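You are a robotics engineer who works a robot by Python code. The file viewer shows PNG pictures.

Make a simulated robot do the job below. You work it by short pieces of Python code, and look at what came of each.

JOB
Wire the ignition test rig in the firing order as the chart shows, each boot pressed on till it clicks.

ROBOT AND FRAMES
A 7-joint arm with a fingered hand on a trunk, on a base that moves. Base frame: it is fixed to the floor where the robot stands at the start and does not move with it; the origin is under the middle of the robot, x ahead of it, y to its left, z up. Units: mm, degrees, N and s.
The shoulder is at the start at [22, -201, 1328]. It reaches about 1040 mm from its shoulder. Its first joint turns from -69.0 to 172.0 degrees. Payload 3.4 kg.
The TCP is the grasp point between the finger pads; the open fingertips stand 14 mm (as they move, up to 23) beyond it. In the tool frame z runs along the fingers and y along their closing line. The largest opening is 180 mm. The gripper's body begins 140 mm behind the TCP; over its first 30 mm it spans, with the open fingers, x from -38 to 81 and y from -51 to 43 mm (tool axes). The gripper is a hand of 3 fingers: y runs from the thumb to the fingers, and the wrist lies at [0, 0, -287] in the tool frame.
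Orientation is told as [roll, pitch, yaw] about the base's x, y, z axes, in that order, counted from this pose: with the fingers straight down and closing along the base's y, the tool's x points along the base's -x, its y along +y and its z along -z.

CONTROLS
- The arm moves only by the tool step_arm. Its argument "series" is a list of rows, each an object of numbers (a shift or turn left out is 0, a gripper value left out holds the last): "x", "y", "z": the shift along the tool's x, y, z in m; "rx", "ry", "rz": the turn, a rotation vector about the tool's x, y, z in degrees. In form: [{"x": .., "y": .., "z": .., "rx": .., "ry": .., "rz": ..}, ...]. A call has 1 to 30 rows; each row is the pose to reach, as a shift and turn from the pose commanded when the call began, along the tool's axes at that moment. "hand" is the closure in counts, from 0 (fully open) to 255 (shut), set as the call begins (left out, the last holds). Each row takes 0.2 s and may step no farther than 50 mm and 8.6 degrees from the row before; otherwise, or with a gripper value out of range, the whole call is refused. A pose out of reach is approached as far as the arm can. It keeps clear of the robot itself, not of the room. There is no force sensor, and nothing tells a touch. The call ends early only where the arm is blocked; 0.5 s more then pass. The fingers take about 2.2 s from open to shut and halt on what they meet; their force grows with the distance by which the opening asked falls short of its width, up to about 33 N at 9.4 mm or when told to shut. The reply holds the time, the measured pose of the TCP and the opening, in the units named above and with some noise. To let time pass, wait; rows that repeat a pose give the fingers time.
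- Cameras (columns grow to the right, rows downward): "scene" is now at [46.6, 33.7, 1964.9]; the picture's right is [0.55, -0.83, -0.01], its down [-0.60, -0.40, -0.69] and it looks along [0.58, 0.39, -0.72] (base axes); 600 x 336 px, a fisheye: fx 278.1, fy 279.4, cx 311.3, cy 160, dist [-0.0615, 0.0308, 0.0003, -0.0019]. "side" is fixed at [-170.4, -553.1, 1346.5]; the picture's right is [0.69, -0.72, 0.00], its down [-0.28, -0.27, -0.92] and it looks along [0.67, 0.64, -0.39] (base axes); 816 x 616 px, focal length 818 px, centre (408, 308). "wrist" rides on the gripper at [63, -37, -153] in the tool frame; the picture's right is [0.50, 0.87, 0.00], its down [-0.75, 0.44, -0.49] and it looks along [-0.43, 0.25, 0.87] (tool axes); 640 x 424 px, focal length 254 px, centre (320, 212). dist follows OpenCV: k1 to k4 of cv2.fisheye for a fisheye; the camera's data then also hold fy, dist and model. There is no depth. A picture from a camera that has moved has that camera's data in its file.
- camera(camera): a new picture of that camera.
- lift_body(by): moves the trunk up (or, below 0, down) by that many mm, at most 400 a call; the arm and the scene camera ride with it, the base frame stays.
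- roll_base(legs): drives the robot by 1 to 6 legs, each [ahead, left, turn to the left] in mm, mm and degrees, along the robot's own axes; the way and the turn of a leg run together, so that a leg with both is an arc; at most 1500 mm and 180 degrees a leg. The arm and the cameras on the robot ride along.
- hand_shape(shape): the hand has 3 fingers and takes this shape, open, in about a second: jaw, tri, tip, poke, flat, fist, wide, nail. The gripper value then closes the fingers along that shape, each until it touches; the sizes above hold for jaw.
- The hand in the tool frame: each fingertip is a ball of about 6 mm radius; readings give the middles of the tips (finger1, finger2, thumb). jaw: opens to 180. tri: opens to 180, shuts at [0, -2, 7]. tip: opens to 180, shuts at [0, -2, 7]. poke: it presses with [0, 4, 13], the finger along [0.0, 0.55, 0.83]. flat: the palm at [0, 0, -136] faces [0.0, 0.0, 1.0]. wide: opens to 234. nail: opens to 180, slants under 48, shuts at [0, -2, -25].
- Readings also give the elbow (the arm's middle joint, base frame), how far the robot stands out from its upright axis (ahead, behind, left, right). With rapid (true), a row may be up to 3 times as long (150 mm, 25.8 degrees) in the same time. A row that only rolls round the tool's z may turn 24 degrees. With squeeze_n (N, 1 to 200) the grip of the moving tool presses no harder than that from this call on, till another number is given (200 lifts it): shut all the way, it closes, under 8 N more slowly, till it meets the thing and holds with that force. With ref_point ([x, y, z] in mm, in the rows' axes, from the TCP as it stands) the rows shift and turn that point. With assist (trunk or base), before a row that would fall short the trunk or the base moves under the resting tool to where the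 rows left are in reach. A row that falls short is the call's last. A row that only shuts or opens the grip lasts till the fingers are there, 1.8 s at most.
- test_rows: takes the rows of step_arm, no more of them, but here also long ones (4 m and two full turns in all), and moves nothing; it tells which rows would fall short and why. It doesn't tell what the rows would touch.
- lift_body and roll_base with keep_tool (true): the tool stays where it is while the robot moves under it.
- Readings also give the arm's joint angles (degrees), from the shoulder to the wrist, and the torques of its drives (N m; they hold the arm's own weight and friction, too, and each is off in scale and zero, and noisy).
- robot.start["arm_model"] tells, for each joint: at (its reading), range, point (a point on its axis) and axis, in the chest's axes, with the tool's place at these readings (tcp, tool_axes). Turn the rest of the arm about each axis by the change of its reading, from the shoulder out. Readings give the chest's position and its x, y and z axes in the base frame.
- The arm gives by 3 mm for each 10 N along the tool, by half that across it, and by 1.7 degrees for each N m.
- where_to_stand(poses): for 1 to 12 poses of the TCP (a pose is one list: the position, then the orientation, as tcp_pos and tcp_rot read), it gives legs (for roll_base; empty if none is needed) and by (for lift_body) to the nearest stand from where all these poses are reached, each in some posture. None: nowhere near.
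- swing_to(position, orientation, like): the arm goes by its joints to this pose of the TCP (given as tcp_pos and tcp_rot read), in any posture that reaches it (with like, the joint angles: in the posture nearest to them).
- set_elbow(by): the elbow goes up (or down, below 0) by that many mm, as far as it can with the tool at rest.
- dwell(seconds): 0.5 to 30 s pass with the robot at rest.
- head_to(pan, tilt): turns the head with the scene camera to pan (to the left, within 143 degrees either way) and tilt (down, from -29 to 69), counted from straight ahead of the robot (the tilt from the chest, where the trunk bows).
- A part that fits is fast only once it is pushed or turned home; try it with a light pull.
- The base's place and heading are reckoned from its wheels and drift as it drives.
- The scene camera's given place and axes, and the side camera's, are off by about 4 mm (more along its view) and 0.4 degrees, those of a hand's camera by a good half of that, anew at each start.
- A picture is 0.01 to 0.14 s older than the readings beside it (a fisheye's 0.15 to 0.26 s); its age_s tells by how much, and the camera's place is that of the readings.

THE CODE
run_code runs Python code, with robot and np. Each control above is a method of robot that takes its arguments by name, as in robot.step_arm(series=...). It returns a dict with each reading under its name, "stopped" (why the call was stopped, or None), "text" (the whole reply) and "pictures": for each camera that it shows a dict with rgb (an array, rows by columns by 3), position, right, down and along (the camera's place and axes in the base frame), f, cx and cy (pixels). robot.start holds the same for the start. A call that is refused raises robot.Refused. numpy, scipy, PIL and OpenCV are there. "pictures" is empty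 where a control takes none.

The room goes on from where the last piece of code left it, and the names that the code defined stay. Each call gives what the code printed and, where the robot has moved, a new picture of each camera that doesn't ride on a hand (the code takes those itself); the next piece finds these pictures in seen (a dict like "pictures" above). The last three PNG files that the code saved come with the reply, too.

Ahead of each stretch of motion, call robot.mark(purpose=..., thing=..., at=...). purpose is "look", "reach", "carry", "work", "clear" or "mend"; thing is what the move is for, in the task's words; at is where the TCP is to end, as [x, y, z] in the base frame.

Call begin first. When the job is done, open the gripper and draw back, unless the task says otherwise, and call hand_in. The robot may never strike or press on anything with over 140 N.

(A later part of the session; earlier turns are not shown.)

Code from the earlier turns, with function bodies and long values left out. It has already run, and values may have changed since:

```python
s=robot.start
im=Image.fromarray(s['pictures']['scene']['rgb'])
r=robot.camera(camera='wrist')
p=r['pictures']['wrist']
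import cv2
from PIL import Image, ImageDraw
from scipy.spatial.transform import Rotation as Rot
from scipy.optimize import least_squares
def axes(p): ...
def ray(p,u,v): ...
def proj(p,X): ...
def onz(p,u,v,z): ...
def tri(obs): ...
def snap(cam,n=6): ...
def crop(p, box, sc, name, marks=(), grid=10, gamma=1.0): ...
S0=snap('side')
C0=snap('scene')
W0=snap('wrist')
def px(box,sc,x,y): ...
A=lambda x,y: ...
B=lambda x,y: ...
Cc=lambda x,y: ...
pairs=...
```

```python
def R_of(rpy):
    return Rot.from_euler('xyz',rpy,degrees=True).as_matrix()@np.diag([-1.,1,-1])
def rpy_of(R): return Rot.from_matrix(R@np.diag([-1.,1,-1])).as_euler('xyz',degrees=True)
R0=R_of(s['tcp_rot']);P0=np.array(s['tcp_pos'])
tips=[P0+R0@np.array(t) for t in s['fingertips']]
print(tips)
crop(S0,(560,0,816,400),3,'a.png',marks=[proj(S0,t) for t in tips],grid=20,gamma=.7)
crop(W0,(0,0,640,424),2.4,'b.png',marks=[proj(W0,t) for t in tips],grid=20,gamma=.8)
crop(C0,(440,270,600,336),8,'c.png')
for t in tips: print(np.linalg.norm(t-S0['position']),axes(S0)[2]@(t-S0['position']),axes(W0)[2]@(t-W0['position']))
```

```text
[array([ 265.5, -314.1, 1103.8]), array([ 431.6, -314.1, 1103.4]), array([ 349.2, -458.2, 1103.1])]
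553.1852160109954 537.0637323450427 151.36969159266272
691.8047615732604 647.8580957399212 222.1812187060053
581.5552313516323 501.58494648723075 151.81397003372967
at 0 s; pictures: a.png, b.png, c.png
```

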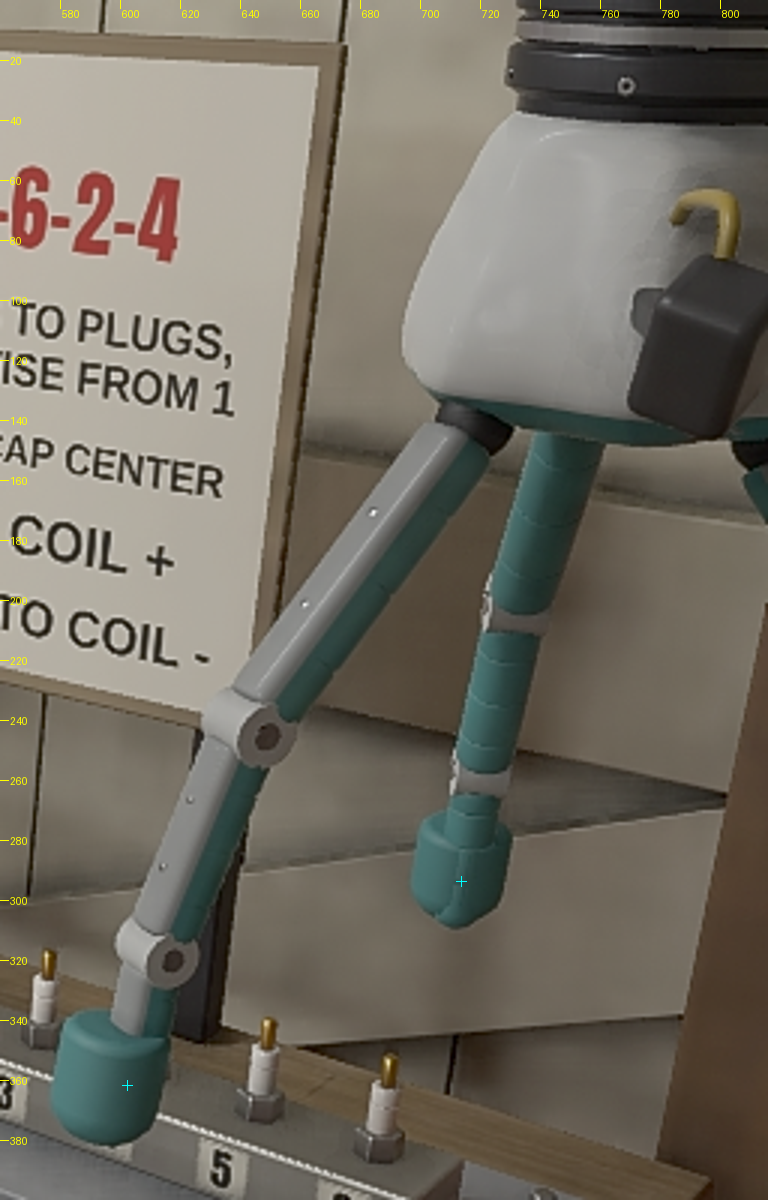

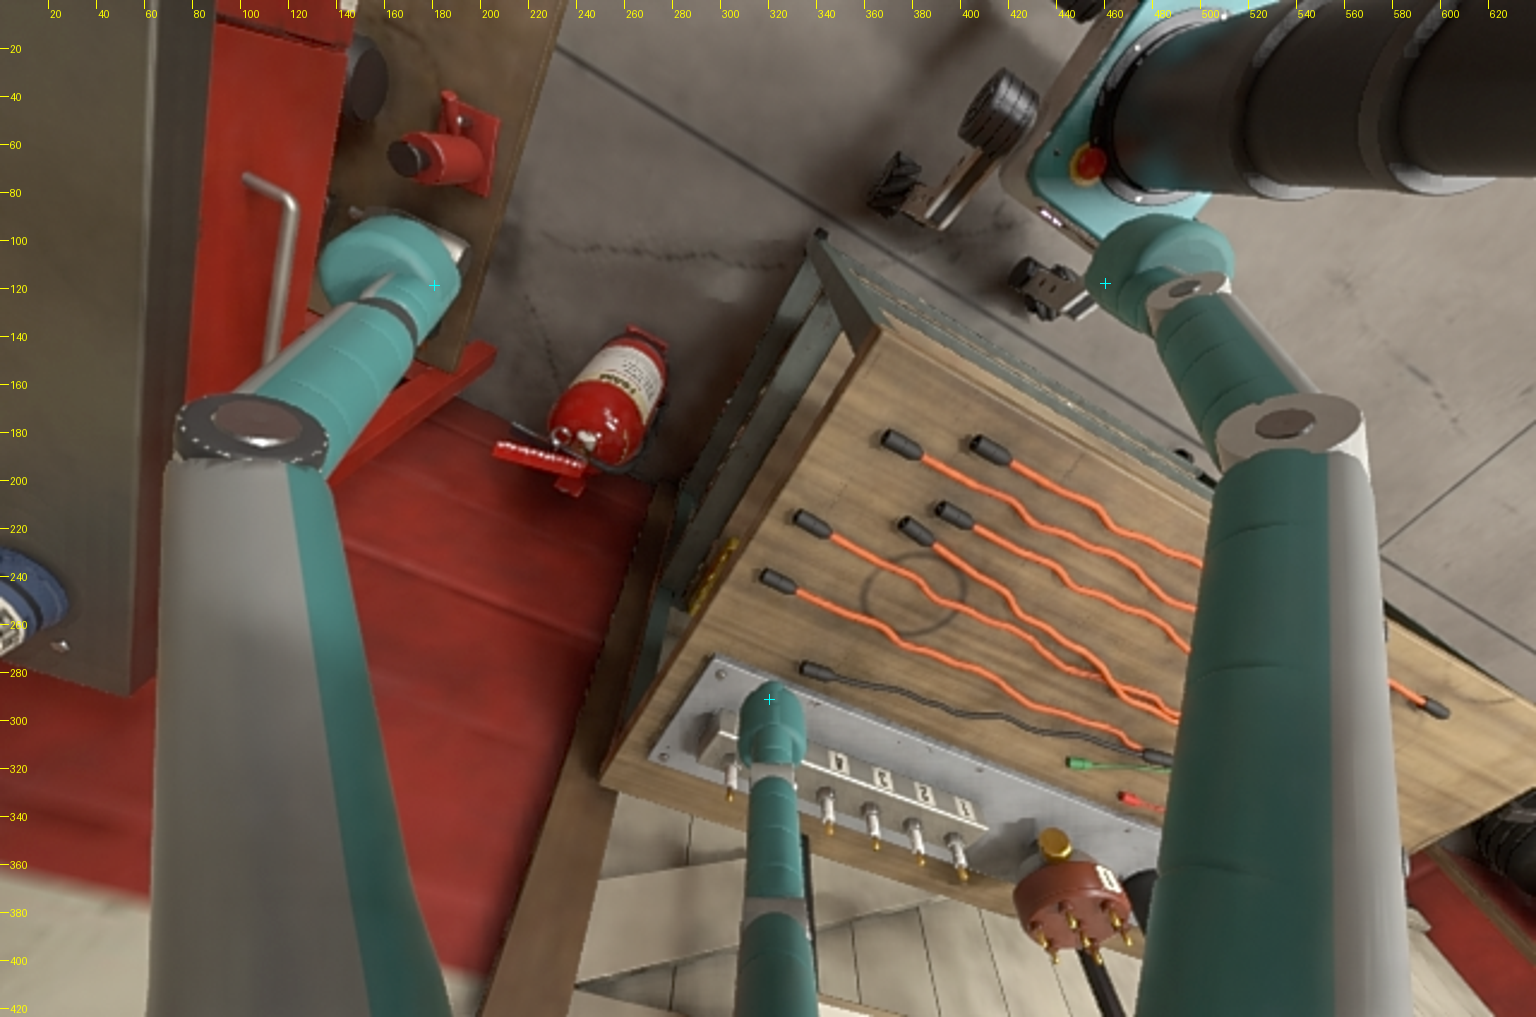

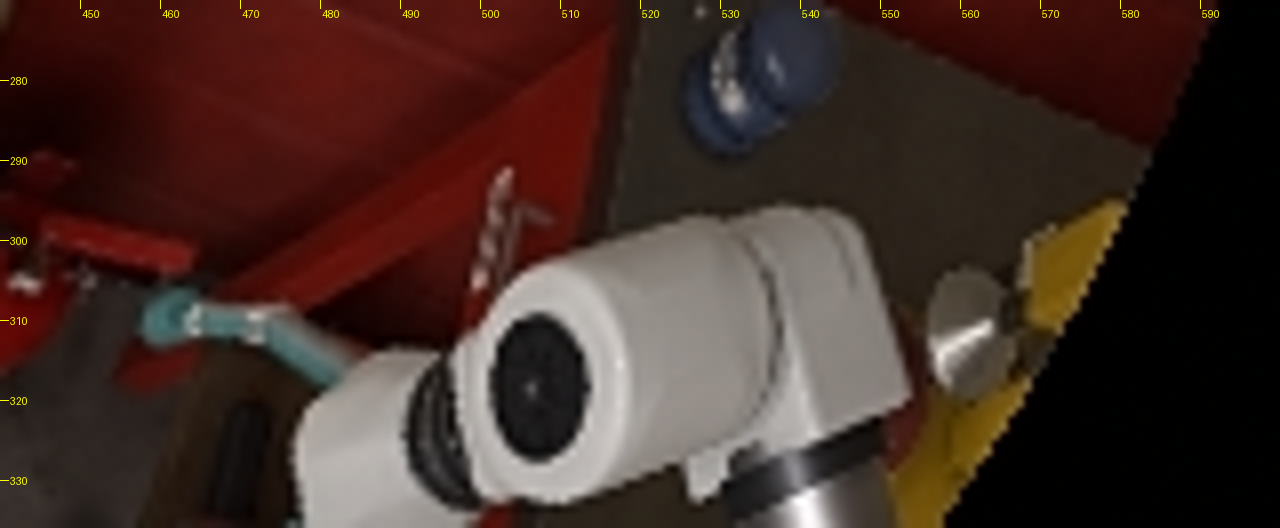

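```python
import time
D=lambda x,y:px((265,165),7,x,y);E=lambda x,y:px((130,265),5,x,y);F=lambda x,y:px((440,410),5,x,y);G=lambda x,y:px((0,0),2.4,x,y)
obs={k:{'S':a,'W':b} for k,(a,b) in pairs.items()}
obs['screwFR']['C']=D(1173,741);obs['screwBR']['C']=D(1238,573);obs['plateFR']['C']=D(1183,762);obs['blk']['C']=D(748,459)
obs['screwFL']={'S':A(30,334),'C':D(76,199)}
obs['plateFL']={'S':E(524,38),'C':D(47,203)}
obs['tc']['C']=D(615,280)
obs['boxTFR']={'S':A(345,243),'C':D(232,205)}
obs['boxBFR']={'S':A(354,413),'C':D(226,250)}
obs['pts']={'S':A(423,108),'C':D(234,116)}
obs['ht']={'S':A(735,91),'C':D(403,162)}
obs['spot1']={'S':A(797,631),'C':D(465,404),'W':Cc(1259,518)}
obs['spot2']={'S':B(65,417),'C':D(760,555),'W':Cc(889,366)}
obs['knob']={'S':A(1176,598),'W':Cc(1075,546)}
# boot centres
bo={'bR':(F(1050,402),D(1114,900),G(778,582)),'cR':(F(919,551),D(1081,992),G(812,524)),'aR':(F(489,467),D(943,991),G(916,531)),'dR':(F(336,490),D(897,1018),G(953,516)),'eR':(F(560,727),D(984,1111),G(902,445)),'fR':(F(201,654),D(867,1112),G(990,450)),'kR':(F(871,124),D(1041,746),Cc(483,117)),
'gR':(E(1388,475),D(587,561),Cc(1137,350)),'rR':(E(1202,363),D(475,477),Cc(1265,438)),
'kL':(E(1113,449),D(476,579),None),'bL':(E(874,346),D(329,489),None),'aL':(E(660,307),D(216,470),None),'cL':(E(716,418),D(281,567),None),'dL':(E(343,385),D(97,563),None),'eL':(E(377,509),D(157,668),None),'fL':(E(161,472),D(47,651),G(1437,709)),'gL':(E(397,290),D(84,466),None),'rL':(E(486,102),D(50,268),None)}
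for k,(a,b,c) in bo.items():
    obs[k]={'S':a,'C':b}
    if c: obs[k]['W']=c
cams={'S':S0,'C':C0,'W':W0}
def adj(p,x):
    q=dict(p);M=axes(p)@Rot.from_rotvec(np.radians(x[3:])).as_matrix().T
    q['position']=p['position']+x[:3];q['right'],q['down'],q['along']=M;return q
keys=list(obs);X0=np.array([tri([(cams[c],*uv) for c,uv in obs[k].items()])[0] for k in keys])
sig={'S':(4,.4),'C':(4,.4),'W':(2.5,.25)}
def res(x):
    r=[];cs={}
    for i,c in enumerate('SCW'):
        d=x[6*i:6*i+6];cs[c]=adj(cams[c],d);r+=list(d[:3]/sig[c][0])+list(d[3:]/sig[c][1])
    X=x[18:].reshape(-1,3);P=dict(zip(keys,X))
    for k in keys:
        for c,uv in obs[k].items(): r+=list((proj(cs[c],P[k])-uv)/.4)
    for grp in (['p1','p2','p3','p6'],['t1','t2','t3','t4','t5','t6','tc'],['screwFR','screwBR','screwFL'],['plateFR','plateFL','spot1','spot2','boxBFR'],['bR','cR','aR','dR','eR','fR','kR','cL','dL','eL','fL']):
        z=np.array([P[k][2] for k in grp]);r+=list((z-z.mean())/.5)
    return np.array(r)
sol=least_squares(res,np.r_[np.zeros(18),X0.ravel()],loss='soft_l1')
print(np.round(sol.x[:18].reshape(3,6),2).tolist(),np.std(sol.fun))
PT=dict(zip(keys,sol.x[18:].reshape(-1,3)))
for k in keys: print(k,PT[k])
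dS,dC,dW=sol.x[:18].reshape(3,6)
Sa=adj(S0,dS);Ca=adj(C0,dC);Wa=adj(W0,dW)
```

```text
[[1.43, 0.25, 2.83, -0.05, -0.2, 0.01], [-0.36, -1.4, 1.39, -0.51, -0.03, -0.14], [-0.39, 0.43, -1.72, -0.07, -0.09, 0.01]] 0.42425524611013776
p1 [752.4 112.3 892. ]
p2 [754.1  56.7 892.1]
p3 [756.1   1.1 892.1]
p6 [ 761.9 -165.2  892.1]
t1 [703.9 267.4 920.6]
t5 [724.9 306.3 920.7]
t3 [770.5 307.4 920.7]
t6 [793.8 267.3 920.6]
t2 [773.6 228.9 920.7]
t4 [728.  227.9 920.7]
tc [748.5 266.8 920.7]
screwFR [ 688.1 -220.2  817.3]
screwBR [ 827.  -216.5  817.2]
plateFR [ 677.5 -232.7  812.2]
blk [720.1 137.2 844.6]
blackR [ 644.4 -153.3  811.6]
screwFL [661.  657.8 817.2]
plateFL [649.5 674.9 812.1]
boxTFR [690.7 535.9 869.3]
boxBFR [694.5 541.4 812.3]
pts [747.7 567.3 890.9]
ht [754.1 434.  924.2]
spot1 [674.4 328.3 812.2]
spot2 [676.6 100.5 812.4]
knob [699.4 213.3 848.5]
bR [ 567.5 -225.   808.8]
cR [ 500.  -231.1  808.8]
aR [ 461.  -148.8  808.8]
dR [ 432.  -129.7  808.6]
eR [ 401.2 -208.2  808.8]
fR [ 369.2 -143.1  808.8]
kR [ 642.9 -135.3  808.7]
gR [617.5 196.1 806.3]
rR [633.3 291.9 806.6]
kL [559.6 252.5 816.3]
bL [567.5 371.9 808.8]
aL [537.4 442.5 810. ]
cL [500.6 366.  808.8]
dL [435.1 467.2 808.8]
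eL [395.3 388.6 808.7]
fL [364.2 454.4 808.9]
gL [489.3 519.2 807.6]
rL [607.8 640.1 807.2]
at 0 s; pictures: none, as the robot has not moved
```

```python
def rectify(p,z,x0,x1,y0,y1,sc=1.0):
    xs=np.arange(x1,x0,-1/sc);ys=np.arange(y1,y0,-1/sc)
    X,Y=np.meshgrid(xs,ys,indexing='ij');Pn=np.stack([X,Y,np.full_like(X,z)],-1)
    c=(Pn-p['position'])@axes(p).T
    if p.get('model')=='fisheye':
        r=np.hypot(c[...,0],c[...,1]);th=np.arctan2(r,c[...,2]);k=p['dist'];td=th*(1+k[0]*th**2+k[1]*th**4+k[2]*th**6+k[3]*th**8)
        u=p['cx']+p['f']*td*c[...,0]/r;v=p['cy']+p['fy']*td*c[...,1]/r
    else: u=p['cx']+p['f']*c[...,0]/c[...,2];v=p['cy']+p['f']*c[...,1]/c[...,2]
    im=Image.fromarray(cv2.remap(p['rgb'],(u-.5).astype('f4'),(v-.5).astype('f4'),cv2.INTER_CUBIC))
    d=ImageDraw.Draw(im);g=50 if sc<4 else 10
    for x in range(int(x0//g+1)*g,int(x1),g): d.text((2,(x1-x)*sc-5),str(x),fill='yellow');d.line([(25,(x1-x)*sc),(32,(x1-x)*sc)],fill='yellow')
    for y in range(int(y0//g+1)*g,int(y1),g): d.text(((y1-y)*sc-8,10),str(y),fill='yellow');d.line([((y1-y)*sc,0),((y1-y)*sc,8)],fill='yellow')
    return im
rectify(Sa,804,280,950,-350,800,1.3).save('a.png')
rectify(Ca,804,280,950,-350,800,1.3).save('b.png')
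crop(C0,(320,100,460,240),8,'c.png')
for k,uv in {'bat':A(307,72),'pos':A(603,91),'neg':A(738,131)}.items():
    for z in (890.9,918,921,924.2): print(k,onz(Sa,*uv,z))
print('coil base',tri([(Sa,*A(603,145)),(Ca,*D(345,190))]),tri([(Sa,*A(740,188)),(Ca,*D(418,221))]))
# boot dims
for k,a,b in [('eR',F(470,684),F(628,757)),('bR',F(967,365),F(1116,426)),('fR',F(118,611),F(263,684))]:
    a=onz(Sa,*a,808.8);b=onz(Sa,*b,808.8);print(k,a,b,np.linalg.norm(a-b))
for k,a,b in [('gR',E(1338,465),E(1425,481)),('rR',E(1160,347),E(1232,371))]:
    a=onz(Sa,*a,806.5);b=onz(Sa,*b,806.5);print(k,a,b,np.linalg.norm(a-b))
print('mm/px at eR',axes(Sa)[2]@(PT['eR']-Sa['position'])/Sa['f'],'gR',axes(Sa)[2]@(PT['gR']-Sa['position'])/Sa['f'],'t1',axes(Sa)[2]@(PT['t1']-Sa['position'])/Sa['f'],'p6',axes(Sa)[2]@(PT['p6']-Sa['position'])/Sa['f'])
```

```text
bat [746.6 621.6 890.9]
bat [692.5 552.1 918. ]
bat [686.5 544.4 921. ]
bat [680.1 536.2 924.2]
pos [797.9 540.5 890.9]
pos [740.8 475.9 918. ]
pos [734.4 468.7 921. ]
pos [727.7 461.1 924.2]
neg [799.4 481.5 890.9]
neg [742.2 420.4 918. ]
neg [735.9 413.6 921. ]
neg [729.1 406.4 924.2]
coil base (array([723.6, 459.5, 908.8]), [array([-0.9,  0.3]), array([ 0.3, -0.1])]) (array([728. , 405.2, 907.9]), [array([-0.1,  0. ]), array([ 0., -0.])])
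eR [ 399.4 -187.9  808.8] [ 403.  -223.   808.8] 35.31634317947949
bR [ 567.1 -204.6  808.8] [ 569.3 -239.9  808.8] 35.41478920555521
fR [ 367.9 -122.1  808.8] [ 370.6 -157.9  808.8] 35.842803131486676
gR [612.1 211.2 806.5] [622.3 185.3 806.5] 27.862932682773703
rR [632.9 310.3 806.5] [636.2 281.1 806.5] 29.390686136851212
mm/px at eR 0.9903565135740343 gR 1.4819429370093158 t1 1.5533772264553287 p6 1.278384302789641
at 0 s; pictures: a.png, b.png, c.png
```

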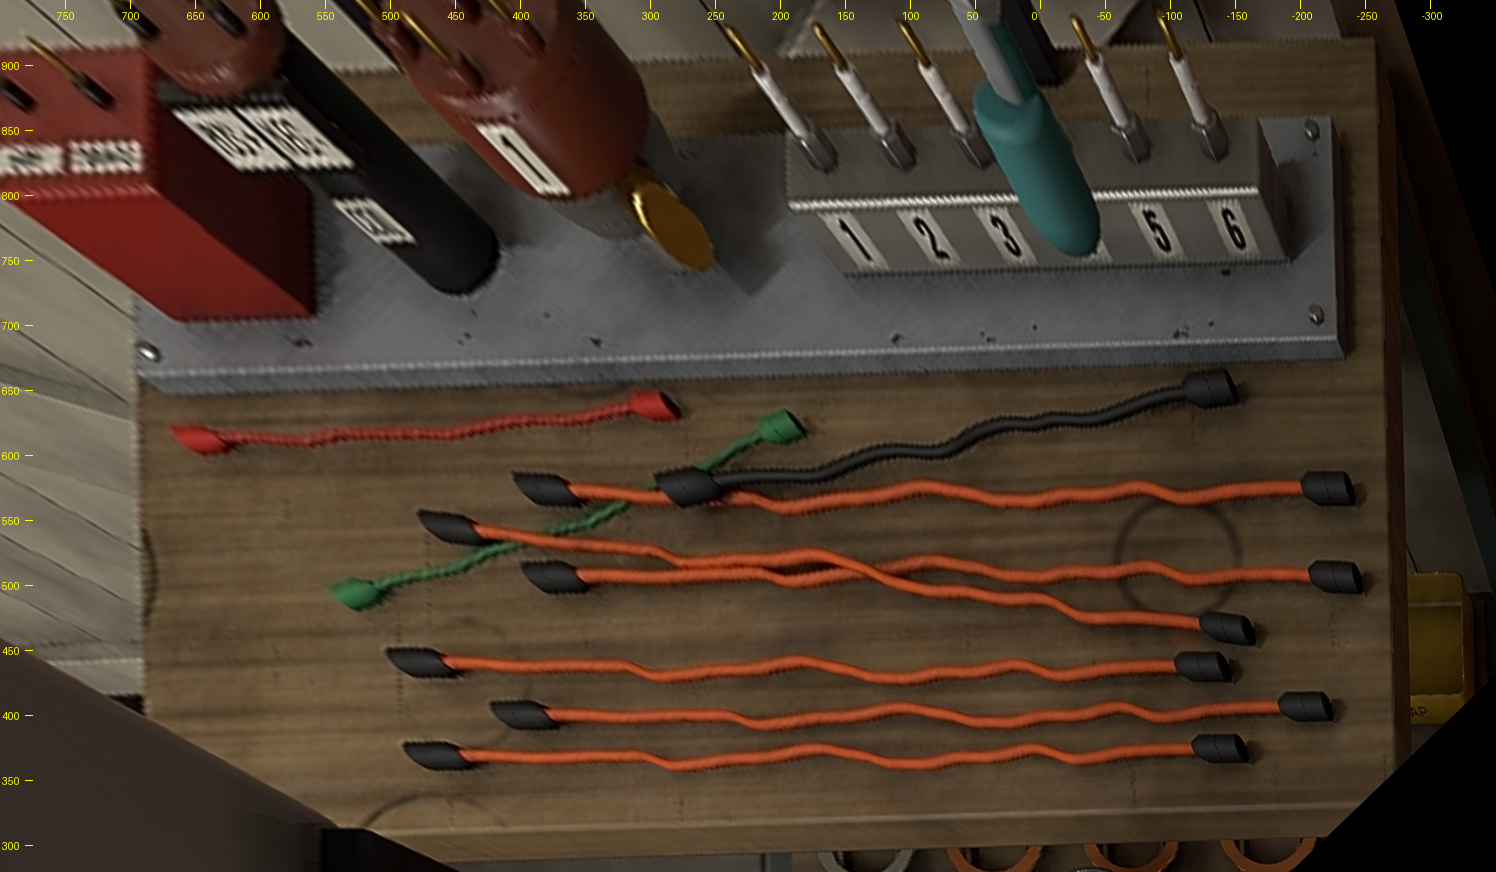

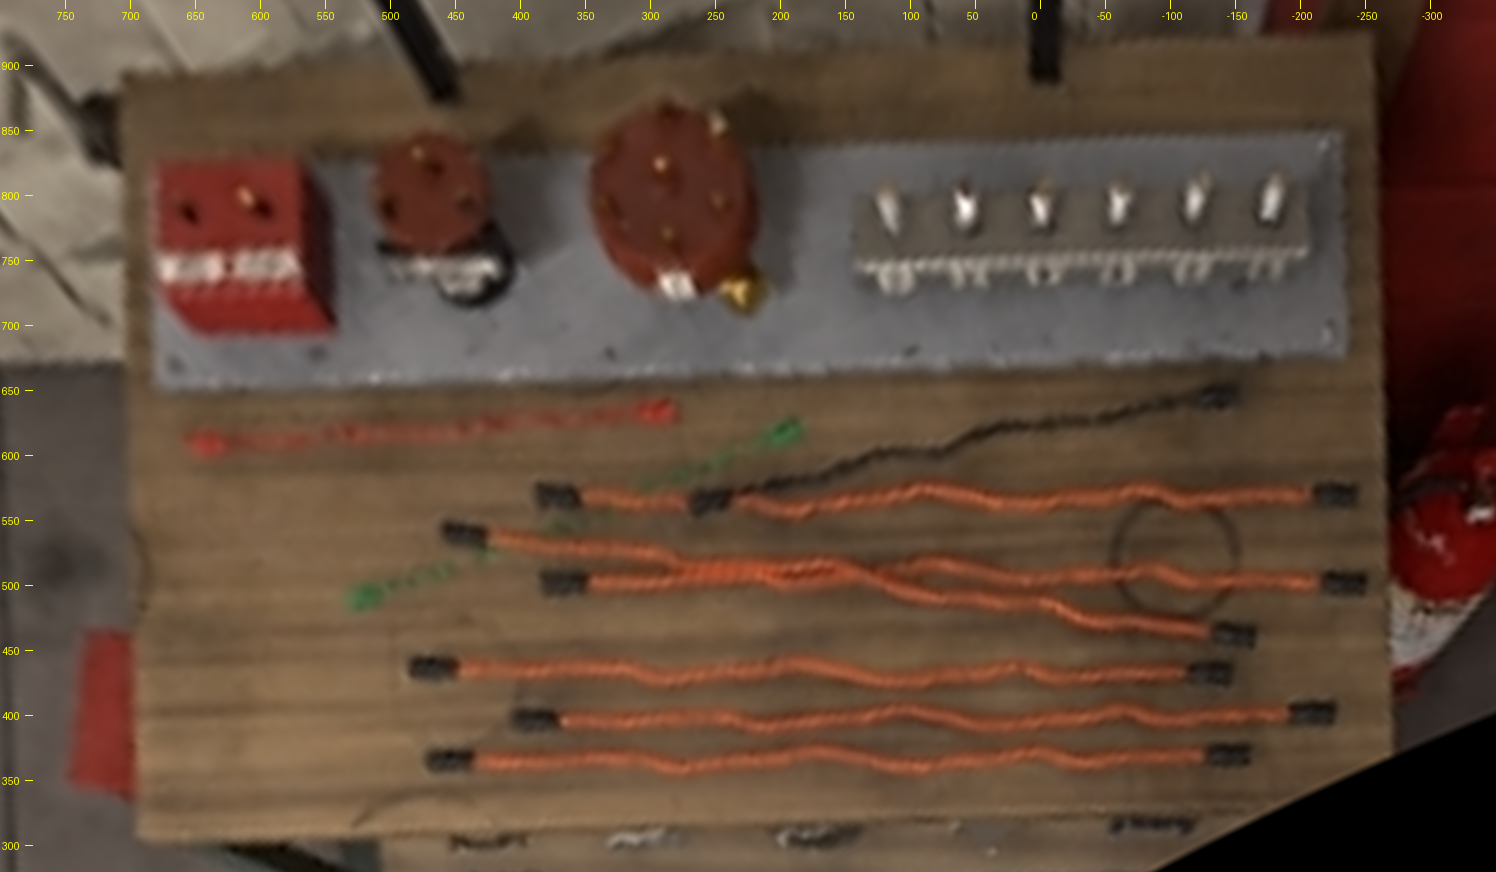

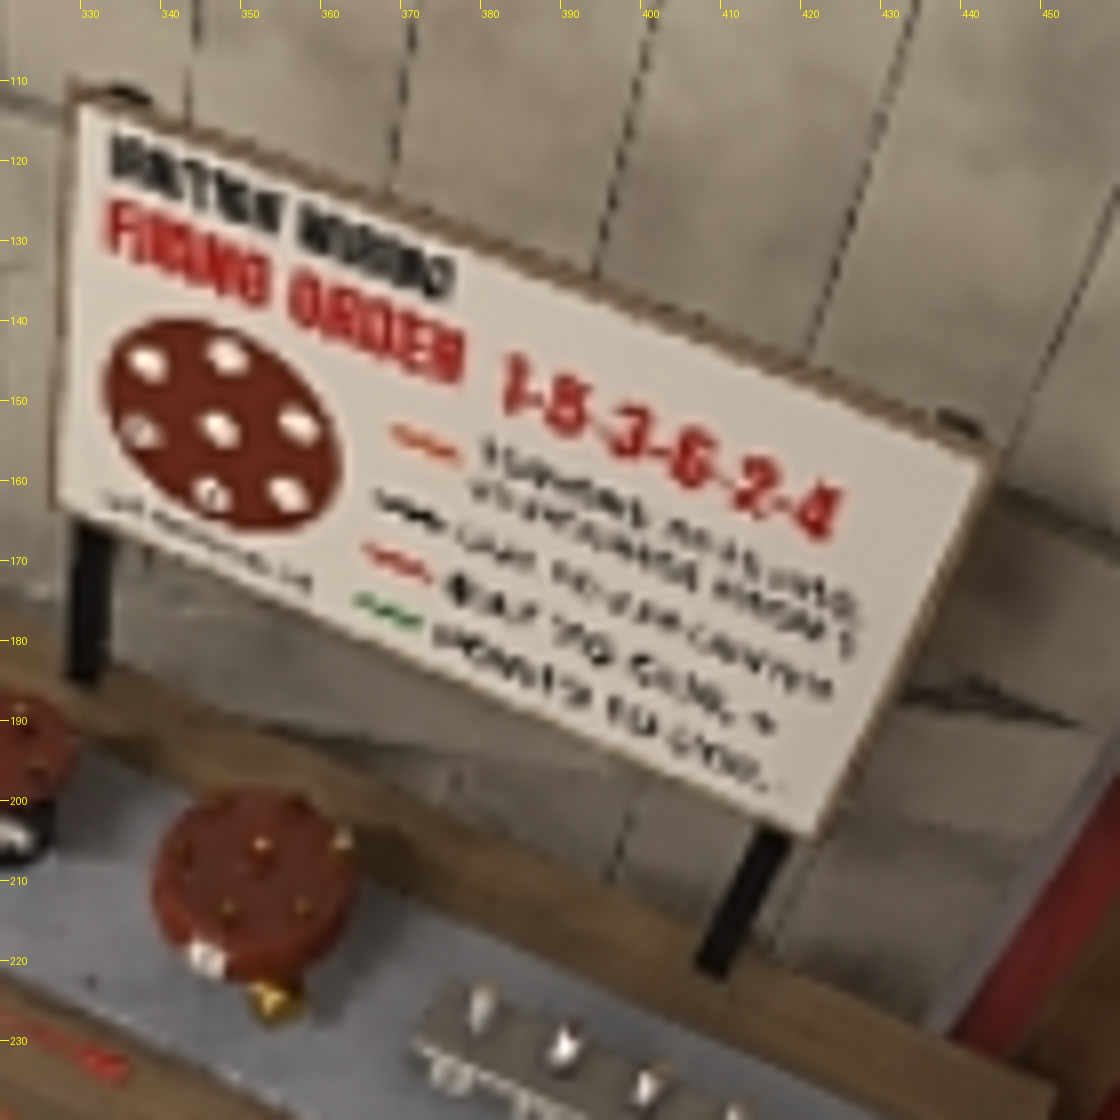

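```python
H=lambda x,y:px((320,100),8,x,y)
print('chart TR',tri([(Sa,675,14),(Ca,*H(1000,457))]),'BL',tri([(Sa,388,187),(Ca,*H(52,508))]))
print('legs',onz(Ca,*H(712,975),800),onz(Ca,*H(83,685),800))
am=s['arm_model'];q0=np.array(am['at']);AX=np.array(am['axis'],float);AX/=np.linalg.norm(AX,axis=1)[:,None];PP=np.array(am['point'],float)
lim=np.array(am['range']);T0=np.array(am['tcp']);RT0=np.array(am['tool_axes']).T
U,_,V=np.linalg.svd(RT0);RT0=U@V
def rotm(a,t):
    K=np.array([[0,-a[2],a[1]],[a[2],0,-a[0]],[-a[1],a[0],0]]);return np.eye(3)+np.sin(t)*K+(1-np.cos(t))*K@K
def fk(q,ch=(np.zeros(3),np.eye(3))):
    R=ch[1].copy();t=np.array(ch[0],float);pts=[];axs=[]
    for i in range(7):
        pts.append(R@PP[i]+t);axs.append(R@AX[i])
        Ri=rotm(AX[i],np.radians(q[i]-q0[i]));t=t+R@(PP[i]-Ri@PP[i]);R=R@Ri
    return R@T0+t,R@RT0,np.array(pts),np.array(axs)
def chest(r): return np.array(r['chest position']),np.array(r['chest axes']).T
p,R,pts,_=fk(q0,chest(s));print(p,rpy_of(R),pts)
def ik(P,R,ch,qi,qpref=None,it=80):
    q=np.array(qi,float)
    for i in range(it):
        p,Rr,pts,ax=fk(q,ch)
        e=np.r_[(P-p)/300,Rot.from_matrix(R@Rr.T).as_rotvec()]
        J=np.vstack([np.cross(ax,p-pts).T/300,ax.T])
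        Ji=J.T@np.linalg.inv(J@J.T+1e-3*np.eye(6))
        dq=Ji@e
        mid=lim.mean(1) if qpref is None else qpref;hw=(lim[:,1]-lim[:,0])/2
        g=-((q-lim.mean(1))/hw)**5*0.3
        if qpref is not None: g+=np.radians(qpref-q)*.1
        if i<it-10: dq+=(np.eye(7)-Ji@J)@g
        n=np.abs(dq).max()
        if n>.3:dq*=.3/n
        q=np.clip(q+np.degrees(dq),lim[:,0],lim[:,1])
    p,Rr,pts,ax=fk(q,ch)
    return q,np.linalg.norm(P-p)+np.degrees(np.linalg.norm(Rot.from_matrix(R@Rr.T).as_rotvec())),pts
def Rgrasp(az,th=25,roll=0):
    # boot mouth points to azimuth az (deg); thumb on top
    m=np.array([np.cos(np.radians(az)),np.sin(np.radians(az)),0]);t=np.radians(th)
    z=m*np.cos(t)+np.array([0,0,-np.sin(t)]);y=-m*np.sin(t)+np.array([0,0,-np.cos(t)])
    return np.c_[np.cross(y,z),y,z]@rotm([0,0,1],np.radians(roll))
def Rins(az,th=25,roll=0):
    # wrist leans toward azimuth az, the lead leaves the other way
    return Rgrasp(az,90+th,roll)
rng=np.random.default_rng(0)
def iks(P,R,ch,n=12):
    out=[]
    for i in range(n):
        q,e,pts=ik(np.array(P,float),R,ch,q0 if i==0 else rng.uniform(lim[:,0],lim[:,1])*.7+.3*q0)
        if e<1 and not any(np.abs(q-o[0]).max()<25 for o in out): out.append((q,pts))
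    return out
for name,ch in [('here',chest(s)),('y+350',(np.array([30,350,1328.]),np.eye(3)))]:
  print(name)
  for k,P,R in [('bR',PT['bR'],Rgrasp(-90)),('fR',PT['fR'],Rgrasp(-90)),('p1',PT['p1'],Rins(-90)),('p6',PT['p6'],Rins(-90)),('bL',PT['bL'],Rgrasp(90)),('fL',PT['fL'],Rgrasp(90)),('t6',PT['t6'],Rins(90))]:
    for q,pts in iks(P,R,ch): print(k,q,'elbow',pts[3],'wrist',pts[5])
```

```text
chart TR (array([ 883.5,  -24.3, 1286.7]), [array([-2.4,  1.4]), array([ 0.8, -0.3])]) BL (array([862. , 480.1, 971.6]), [array([-0.4,  0.1]), array([ 0.1, -0.1])])
legs [890.7  -6.5 800. ] [875.6 456.1 800. ]
[ 345.9 -355.9 1113.5] [-0.2  0.   0. ] [[  21.3 -126.5 1328.4]
 [  21.3 -201.4 1328.3]
 [  24.8 -313.8 1354.6]
 [  65.3 -574.4 1417.8]
 [ 178.2 -539.8 1417.2]
 [ 346.1 -354.7 1400.7]
 [ 346.  -354.8 1345.7]]
here
bR [  67.5   -4.3 -120.7   32.1 -124.4  103.4  138.7] elbow [ 366.7 -145.2 1164.9] wrist [567.5  35.3 930.1]
bR [  33.9  -15.7  -22.4   32.   -55.9 -103.3  -58.4] elbow [ 248.6  -85.8 1038.4] wrist [567.4  35.3 930. ]
bR [ 30.3 -18.2  -3.7  56.7 102.  101.2  96.6] elbow [ 231.2  -79.2 1028.2] wrist [567.4  35.3 930.1]
fR [ -1.5 -22.9 -21.2  90.5  92.  110.4  92. ] elbow [ 39.5 -40.7 977.7] wrist [369.1 117.2 930.1]
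fR [   0.9  -22.3  -24.9   67.2  -77.  -111.8  -64.6] elbow [ 53.8 -43.2 977.6] wrist [369.1 117.3 930. ]
bL [  51.7  -16.6 -110.6   14.    -2.5   45.2 -118.7] elbow [ 295.4  -62.6 1094.4] wrist [567.5 111.6 930.1]
bL [ 46.9 -13.  -57.2  38.6  98.4 -45.1  98.9] elbow [ 300.7  -88.5 1086.9] wrist [567.5 111.6 930.2]
fL [ 33.3  -6.4 -80.6  55.1 -76.   22.3 -79.5] elbow [ 231.3 -126.8 1013. ] wrist [364.2 194.  930.1]
y+350
bR [ 42.8  40.3 -82.6  66.4  13.2 -98.5 -44.6] elbow [ 264.9  -69.2 1103.7] wrist [567.4  35.3 930.1]
bR [  69.7   36.1 -117.    55.7 -139.4   87.4  135.2] elbow [ 350.5  -47.7 1203.7] wrist [567.5  35.3 930.1]
bR [ 22.8  -2.5  27.1  75.7 107.2  69.4  73.5] elbow [224.1 156.5 986. ] wrist [567.4  35.3 930.2]
bR [ 43.3 -20.5  69.5  75.5  70.   40.5  74.4] elbow [ 311.2  261.5 1067.2] wrist [567.4  35.3 930.2]
bR [ 23.2   2.3  12.9  52.4 -70.5 -73.2 -81.7] elbow [228.8 132.1 989.3] wrist [567.4  35.4 930. ]
fR [  62.9   48.6 -114.8   96.8 -145.2  110.1  158.5] elbow [ 288.3 -113.3 1193.7] wrist [369.2 117.3 930.1]
fR [-10.    0.6   0.6  92.9 -64.1 -86.5 -84. ] elbow [ 13.5 149.8 945.2] wrist [369.1 117.3 930. ]
p1 [ 78.4  -0.7 106.3  38.2 103.9  87.3  48. ] elbow [ 423.7  129.9 1244.1] wrist [ 752.3   -9.1 1152.3]
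p1 [ 69.9  25.4 -64.8  38.8  91.4 -81.8 -82.5] elbow [ 390.9   17.  1219.8] wrist [ 752.3   -9.  1152.3]
bL [  31.5   28.3  -52.9   56.6  -59.2   61.9 -106.1] elbow [ 248.2   -4.8 1041.7] wrist [567.5 111.6 930.1]
bL [ 26.9  26.7 -37.1  79.1 100.1 -65.3  99.8] elbow [ 230.5   -0.9 1028.1] wrist [567.5 111.6 930.2]
bL [  79.2   22.2 -138.9   60.7 -149.9  -50.5   43.9] elbow [ 401.4   30.1 1238.7] wrist [567.6 111.6 930.2]
fL [  74.    31.1 -133.4   95.8 -134.6  -23.4   12.9] elbow [ 370.7  -22.5 1216. ] wrist [364.3 194.  930.2]
fL [  5.2  33.3 -45.5  92.6 -80.6  46.9 -90.1] elbow [ 101.4  -37.1 1000. ] wrist [364.2 194.  930.2]
at 0 s; pictures: none, as the robot has not moved
```

```python
crop(W0,(320,0,560,170),6,'a.png',gamma=.7)
for n,uv,z in [('caster1',G(1020,275),35),('caster2',G(890,190),35),('wheel',G(1000,105),60),('basecorner',G(1003,175),250),('leg foot',G(820,235),0),('table corner',G(882,325),800)]: print(n,onz(Wa,*uv,z))
rectify(Ca,0,-300,1000,-400,1600,.7).save('b.png')
def pose(P,R): return [float(a) for a in list(P)+list(rpy_of(R))]
print(robot.where_to_stand(poses=[pose(PT['bR'],Rgrasp(-90)),pose(PT['fR'],Rgrasp(-90)),pose(PT['bL'],Rgrasp(90)),pose(PT['fL'],Rgrasp(90)),pose(PT['p6']+[0,0,40],Rins(-150)),pose(PT['p1']+[0,0,40],Rins(-150)),pose(PT['t3']+[0,0,40],Rins(150)),pose(PT['t6']+[0,0,40],Rins(150))]))
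```

```text
caster1 [203.7 106.7  35. ]
caster2 [ 210.5 -190.7   35. ]
wheel [  20.  -110.9   60. ]
basecorner [125.4 -96.4 250. ]
leg foot [ 336.5 -255.2    0. ]
table corner [ 332.4 -274.   800. ]
{'stopped': None, 'text': 'legs: [[75.0, 300.0, 0.0]]\nby: -200.0', 'legs': [[75.0, 300.0, 0.0]], 'by': -200.0, 'pictures': {}}
at 0 s; pictures: scene, side, a.png, b.png
```

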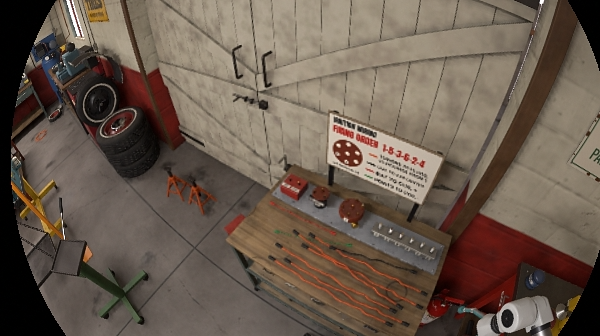

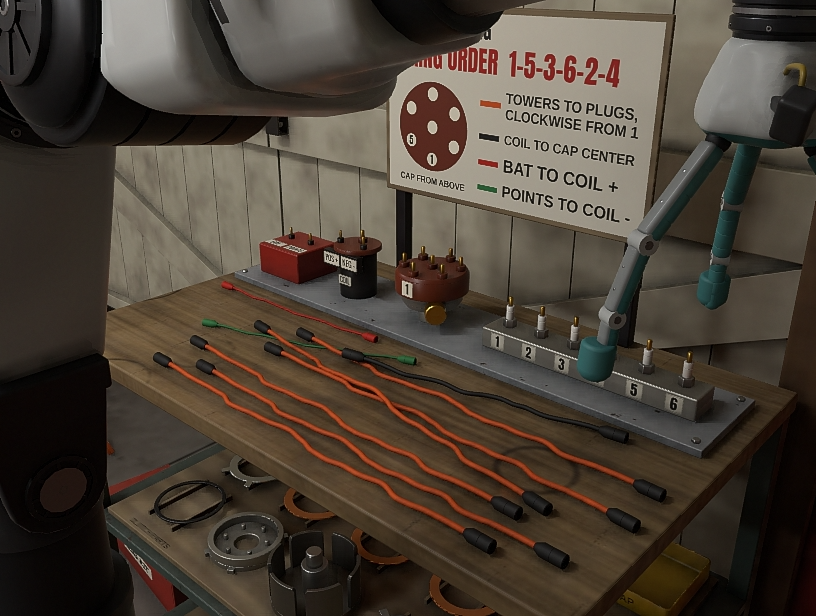

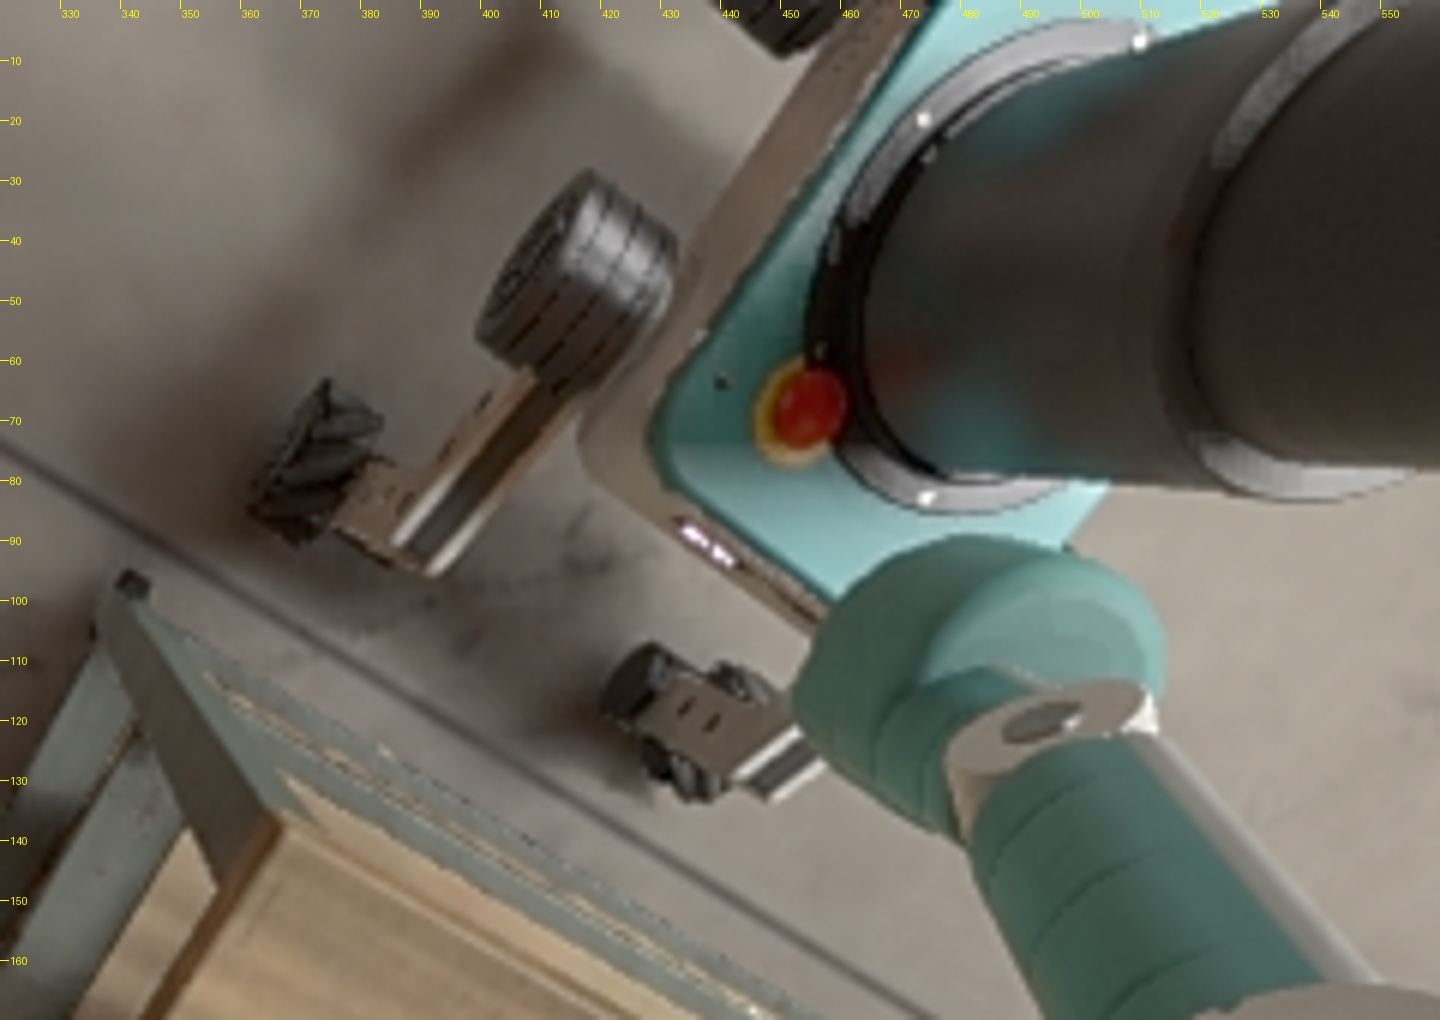

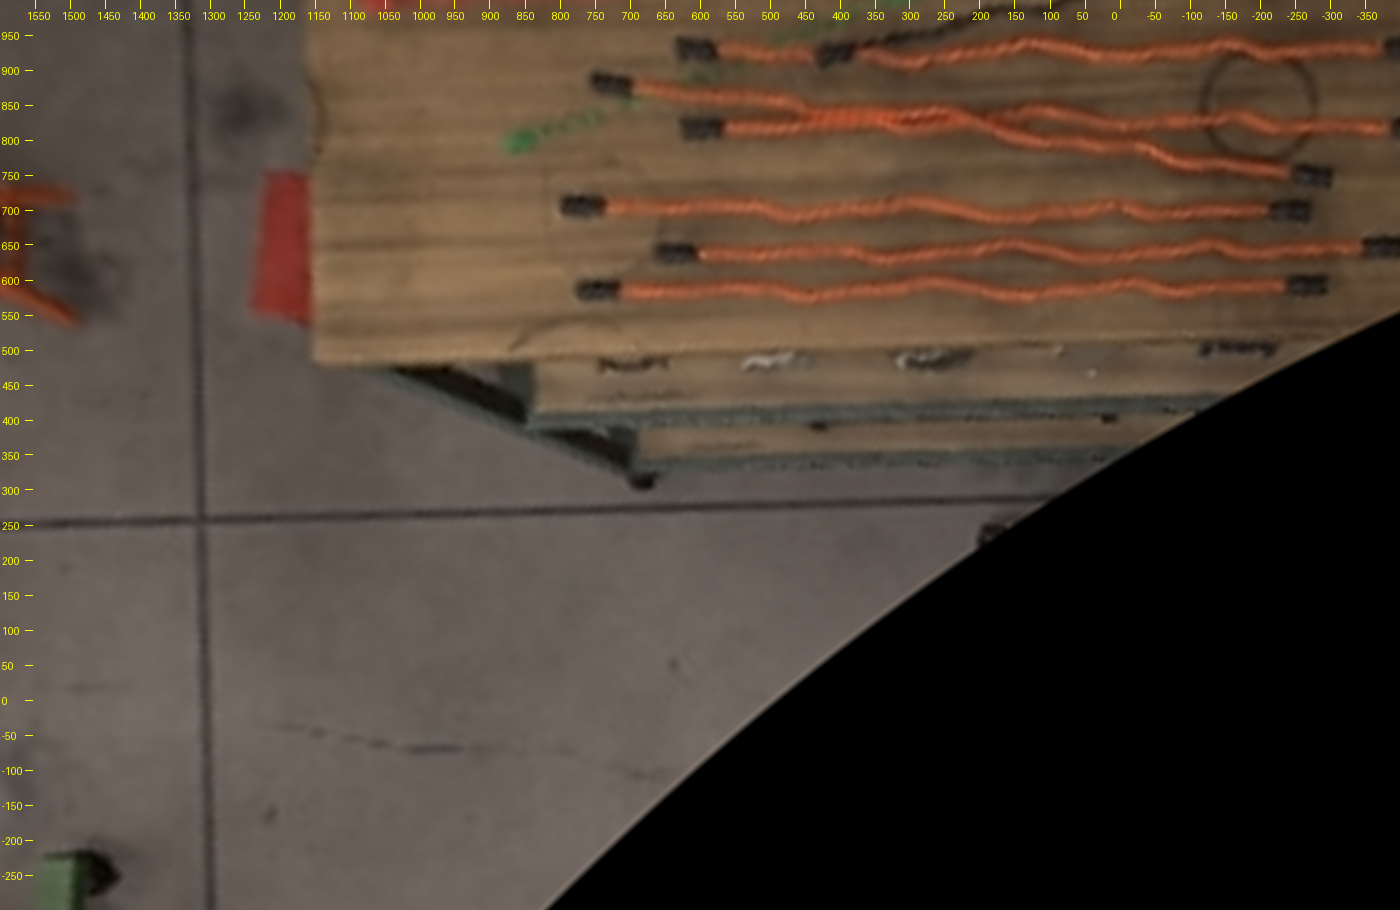

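```python
PT['p4']=PT['p3']+(PT['p6']-PT['p3'])/3;PT['p5']=PT['p3']+2*(PT['p6']-PT['p3'])/3
PT['pos']=onz(Sa,*A(603,91),924.2);PT['neg']=onz(Sa,*A(738,131),924.2);PT['bat']=onz(Sa,*A(307,72),890.9)
def chp(x,y,z,h=0): return np.array([x,y-8,z],float),rotm([0,0,1],np.radians(h))
def margin(q):
    m=np.minimum(q-lim[:,0],lim[:,1]-q);m[3]-=10;return m.min()
up=np.array([0,0,30.])
KP=[('kR',PT['kR'],Rgrasp(-79)),('bR',PT['bR'],Rgrasp(-90)),('fR',PT['fR'],Rgrasp(-90)),('p1',PT['p1']+up,Rins(-150)),('p6',PT['p6']+up,Rins(-150)),('bL',PT['bL'],Rgrasp(90)),('fL',PT['fL'],Rgrasp(90)),('t3',PT['t3']+up,Rins(150)),('tc',PT['tc']+up,Rins(-150)),('ht',PT['ht']+up,Rins(150))]
for st in [(35,380,1328,0),(35,380,1200,0)]:
    print(st)
    for k,P,R in KP:
        o=sorted(iks(P,R,chp(*st),n=14),key=lambda a:-margin(a[0]))
        for q,pts in o[:4]: print(' ',k,int(margin(q)),q.round(),'elbow',pts[3].round())
```

```text
(35, 380, 1328, 0)
  kR 25 [ 30.  23. -46.  56. -23. -89. -67.] elbow [ 254.   47. 1028.]
  kR 22 [  71.   28. -120.   53. -142.   84.  132.] elbow [ 381.   20. 1202.]
  kR 20 [ 24.  -3.  18.  73. 110.  68.  73.] elbow [236. 185. 989.]
  bR 25 [ 23.   3.  16.  52. -72. -70. -83.] elbow [234. 149. 990.]
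  bR 23 [  69.   38. -117.   56. -140.   86.  134.] elbow [ 348.  -37. 1205.]
  bR 19 [ 24.  -4.  33.  76. 105.  65.  71.] elbow [236. 184. 990.]
  bR 18 [ 39.  41. -75.  65.   8. -97. -48.] elbow [ 254.  -51. 1093.]
  fR 23 [-10.   1.   4.  93. -64. -84. -85.] elbow [ 16. 169. 946.]
  fR 19 [-11.  -4.  16. 113. 118.  80.  72.] elbow [ 10. 194. 946.]
  fR 6 [  62.   52. -114.   97. -148.  109.  157.] elbow [ 278. -106. 1197.]
  p1 46 [ 55.  45. -59.  87.  64. -68.   6.] elbow [ 302.  -74. 1177.]
  p1 12 [  50.   40.  -39.   66. -117.   73.  160.] elbow [ 307.  -53. 1153.]
  p1 7 [ 75.  48. -89.  65. -88.  52. 164.] elbow [ 327.  -85. 1260.]
  p1 0 [ 92. -23. 121.  87. 114.  65.  74.] elbow [ 419.  302. 1327.]
  p6 29 [ 62.  44. -44.  41.  75. -72. -43.] elbow [ 324.  -71. 1214.]
  p6 28 [ 79.  18. 108.  40. 112.  75.  83.] elbow [ 401.   29. 1254.]
  p6 -3 [ 72.  41. -87.   8. -59.  67. 108.] elbow [ 350.  -51. 1238.]
  p6 -5 [ 71.  40. -60.   7. -84.  68. 107.] elbow [ 353.  -48. 1242.]
  bL 48 [  41.   36.  -79.   61.  -34.   53. -116.] elbow [ 275.  -25. 1089.]
  bL 45 [ 24.  26. -31.  80.  98. -70.  99.] elbow [ 222.   21. 1020.]
  bL 45 [  30.   30.  -50.   57.  -61.   64. -106.] elbow [ 243.    8. 1040.]
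  bL 7 [  79.   24. -139.   62. -151.  -52.   43.] elbow [ 402.   38. 1241.]
  fL 40 [  2.  34. -41.  94. -80.  50. -92.] elbow [  90.  -22. 1002.]
  fL 18 [ -4.  30. -33. 116.  79. -56. 114.] elbow [ 58.  -2. 989.]
  fL 15 [  67.   42. -131.  115.   72.   14.  152.] elbow [ 322.  -61. 1192.]
  fL 12 [  75.   34. -135.   97. -136.  -25.   13.] elbow [ 369.  -16. 1221.]
  t3 37 [  88.   14. -102.   57. -110.   72. -101.] elbow [ 433.  115. 1308.]
  t3 31 [ 76.  17. -91.  78.  53. -84.  95.] elbow [ 419.   97. 1238.]
  t3 18 [ 57.   8. -58.  74.  26. -97.  78.] elbow [ 384.  149. 1133.]
  tc 34 [ 52.  29. -53.  92.  50. -81.  17.] elbow [ 341.   14. 1131.]
  tc 1 [  47.   22.  -28.   75. -138.   86.  170.] elbow [ 339.   47. 1106.]
  ht 24 [ 77.   1. -93.  68.  55. -86. 100.] elbow [ 429.  202. 1242.]
  ht 21 [  87.   -2. -101.   46. -109.   75.  -97.] elbow [ 436.  222. 1303.]
(35, 380, 1200, 0)
  kR 20 [  86.   38. -120.   74. -140.   95.  129.] elbow [ 371.  -38. 1163.]
  kR 9 [  36.   36.  -54.   79.  -11. -105.  -72.] elbow [263. -25. 950.]
  kR 8 [  57.   45.  -90.   85.   16. -106.  -52.] elbow [ 303.  -69. 1043.]
  bR 27 [  23.    5.   12.   73.  -63.  -82. -101.] elbow [232. 139. 862.]
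  bR 19 [ 24.  -3.  29.  94. 112.  75.  54.] elbow [237. 182. 862.]
  bR 18 [  84.   49. -118.   76. -140.   97.  130.] elbow [ 325.  -93. 1161.]
  bR 7 [  59.   54.  -94.   88.   24. -107.  -44.] elbow [ 267. -116. 1072.]
  fR 20 [  -7.   -2.    7.  111.  -65.  -90. -106.] elbow [ 38. 187. 816.]
  fR 2 [ -8.  -6.  18. 131. 119.  87.  53.] elbow [ 30. 205. 817.]
  p1 38 [ 69.  49. -63.  92.  73. -76.   9.] elbow [ 315.  -93. 1119.]
  p1 6 [  65.   45.  -50.   70. -108.   80.  166.] elbow [ 324.  -78. 1103.]
  p1 5 [-61. 139.  41.  92. 109. -38.   8.] elbow [ 329.  -59. 1330.]
  p1 1 [110. -22. 126.  93.  98.  65.  77.] elbow [ 404.  298. 1309.]
  p6 36 [ 75.  51. -58.  51.  84. -79. -35.] elbow [ 310. -105. 1151.]
  p6 33 [ 93.  15. 107.  51. 101.  81.  82.] elbow [ 418.   53. 1216.]
  p6 11 [ 82.  49. -76.  23. -78.  75. 120.] elbow [ 325.  -94. 1173.]
  bL 53 [ 35.  39. -51.  77. -61.  62. -89.] elbow [248. -47. 957.]
  fL 22 [  6.  41. -38. 112. -86.  52. -69.] elbow [113. -58. 903.]
  fL 21 [ 31.  53. -73. 113. -67.  29. -78.] elbow [ 192. -113.  990.]
  fL 10 [  92.   40. -137.  115. -134.  -18.   18.] elbow [ 364.  -50. 1193.]
  fL 0 [ 13.  48. -49. 134.  78. -43. 139.] elbow [135. -94. 941.]
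  t3 35 [  99.   16. -101.   60. -102.   80. -104.] elbow [ 428.  105. 1254.]
  t3 28 [ 92.  19. -96.  83.  68. -87.  96.] elbow [ 428.   87. 1215.]
  t3 4 [  63.    4.  -48.   77.   24. -111.   71.] elbow [ 406.  172. 1045.]
  tc 37 [ 81.  38. -78.  97.  72. -74.  28.] elbow [ 371.  -36. 1160.]
  ht 25 [ 94.   3. -98.  73.  72. -88. 102.] elbow [ 438.  193. 1225.]
  ht 22 [  98.   -0. -101.   49. -101.   82. -100.] elbow [ 435.  212. 1252.]
at 0 s; pictures: none, as the robot has not moved
```

```python
from scipy.interpolate import PchipInterpolator
from scipy.spatial.transform import RotationSpline
def show(r,keys=('t','tcp_pos','tcp_rot','gripper_width','fingertips','joint angles','stopped')):
    print(' | '.join(f"{k}: {r.get(k)}" for k in keys))
robot.mark(purpose='reach',thing='black coil lead',at=[384,38,1111])
r=robot.roll_base(legs=[[30,400,0]]);print(r['text'])
r=robot.head_to(pan=-18,tilt=62);print(r['text'])
rr=[robot.camera(camera='wrist') for i in range(5)]
print(rr[0].keys())
for x in rr: show(x)
```

```text
t: 3.1
tcp_pos: [380.9, 50.3, 1111.5]
tcp_rot: [0.1, 0.2, 0.4]
gripper_width: 179.9
shape: jaw
fingertips: [[83.4, 48.1, 7.4], [-82.7, 48.1, 7.5], [-0.3, -96.0, 7.7]]
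joint angles: [-7.3, 103.2, 11.2, 120.7, -77.2, 86.3, 122.4]
joint torques: [9.41, 14.86, 8.32, -2.37, 0.72, -0.09, -0.04]
elbow: [101.2, -163.8, 1417.4]
trunk travel left (down, up): [-434.0, 108.0]
robot x, y, heading: [30.0, 409.9, 0.5]
stands out: [440.0, 264.0, 255.0, 662.0]
chest position: [33.8, 401.8, 1328.2]
chest axes: [[0.9999, 0.0067, -0.0084], [-0.0066, 1.0, 0.0056], [0.0084, -0.0056, 0.9999]]
head pan, tilt: [33.7, 46.2]
t: 4.7
tcp_pos: [380.7, 49.8, 1111.2]
tcp_rot: [0.2, 0.2, 0.4]
gripper_width: 179.9
shape: jaw
fingertips: [[83.4, 48.1, 7.4], [-82.7, 48.1, 7.5], [-0.3, -96.0, 7.7]]
joint angles: [-7.2, 103.1, 11.1, 120.7, -77.2, 86.4, 122.4]
joint torques: [8.71, 14.69, 7.8, -2.52, 0.69, 0.04, -0.11]
elbow: [97.8, -164.4, 1416.1]
trunk travel left (down, up): [-434.0, 108.0]
robot x, y, heading: [30.0, 409.4, 0.5]
stands out: [440.0, 264.0, 255.0, 662.0]
chest position: [33.9, 401.3, 1328.2]
chest axes: [[0.9999, 0.0066, -0.0084], [-0.0066, 1.0, 0.0057], [0.0084, -0.0056, 0.9999]]
head pan, tilt: [-18.1, 62.0]
dict_keys(['stopped', 'text', 'taken', 'pictures'])
t: None | tcp_pos: None | tcp_rot: None | gripper_width: None | fingertips: None | joint angles: None | stopped: None
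t: None | tcp_pos: None | tcp_rot: None | gripper_width: None | fingertips: None | joint angles: None | stopped: None
t: None | tcp_pos: None | tcp_rot: None | gripper_width: None | fingertips: None | joint angles: None | stopped: None
t: None | tcp_pos: None | tcp_rot: None | gripper_width: None | fingertips: None | joint angles: None | stopped: None
t: None | tcp_pos: None | tcp_rot: None | gripper_width: None | fingertips: None | joint angles: None | stopped: None
at 5 s; pictures: scene, side
```

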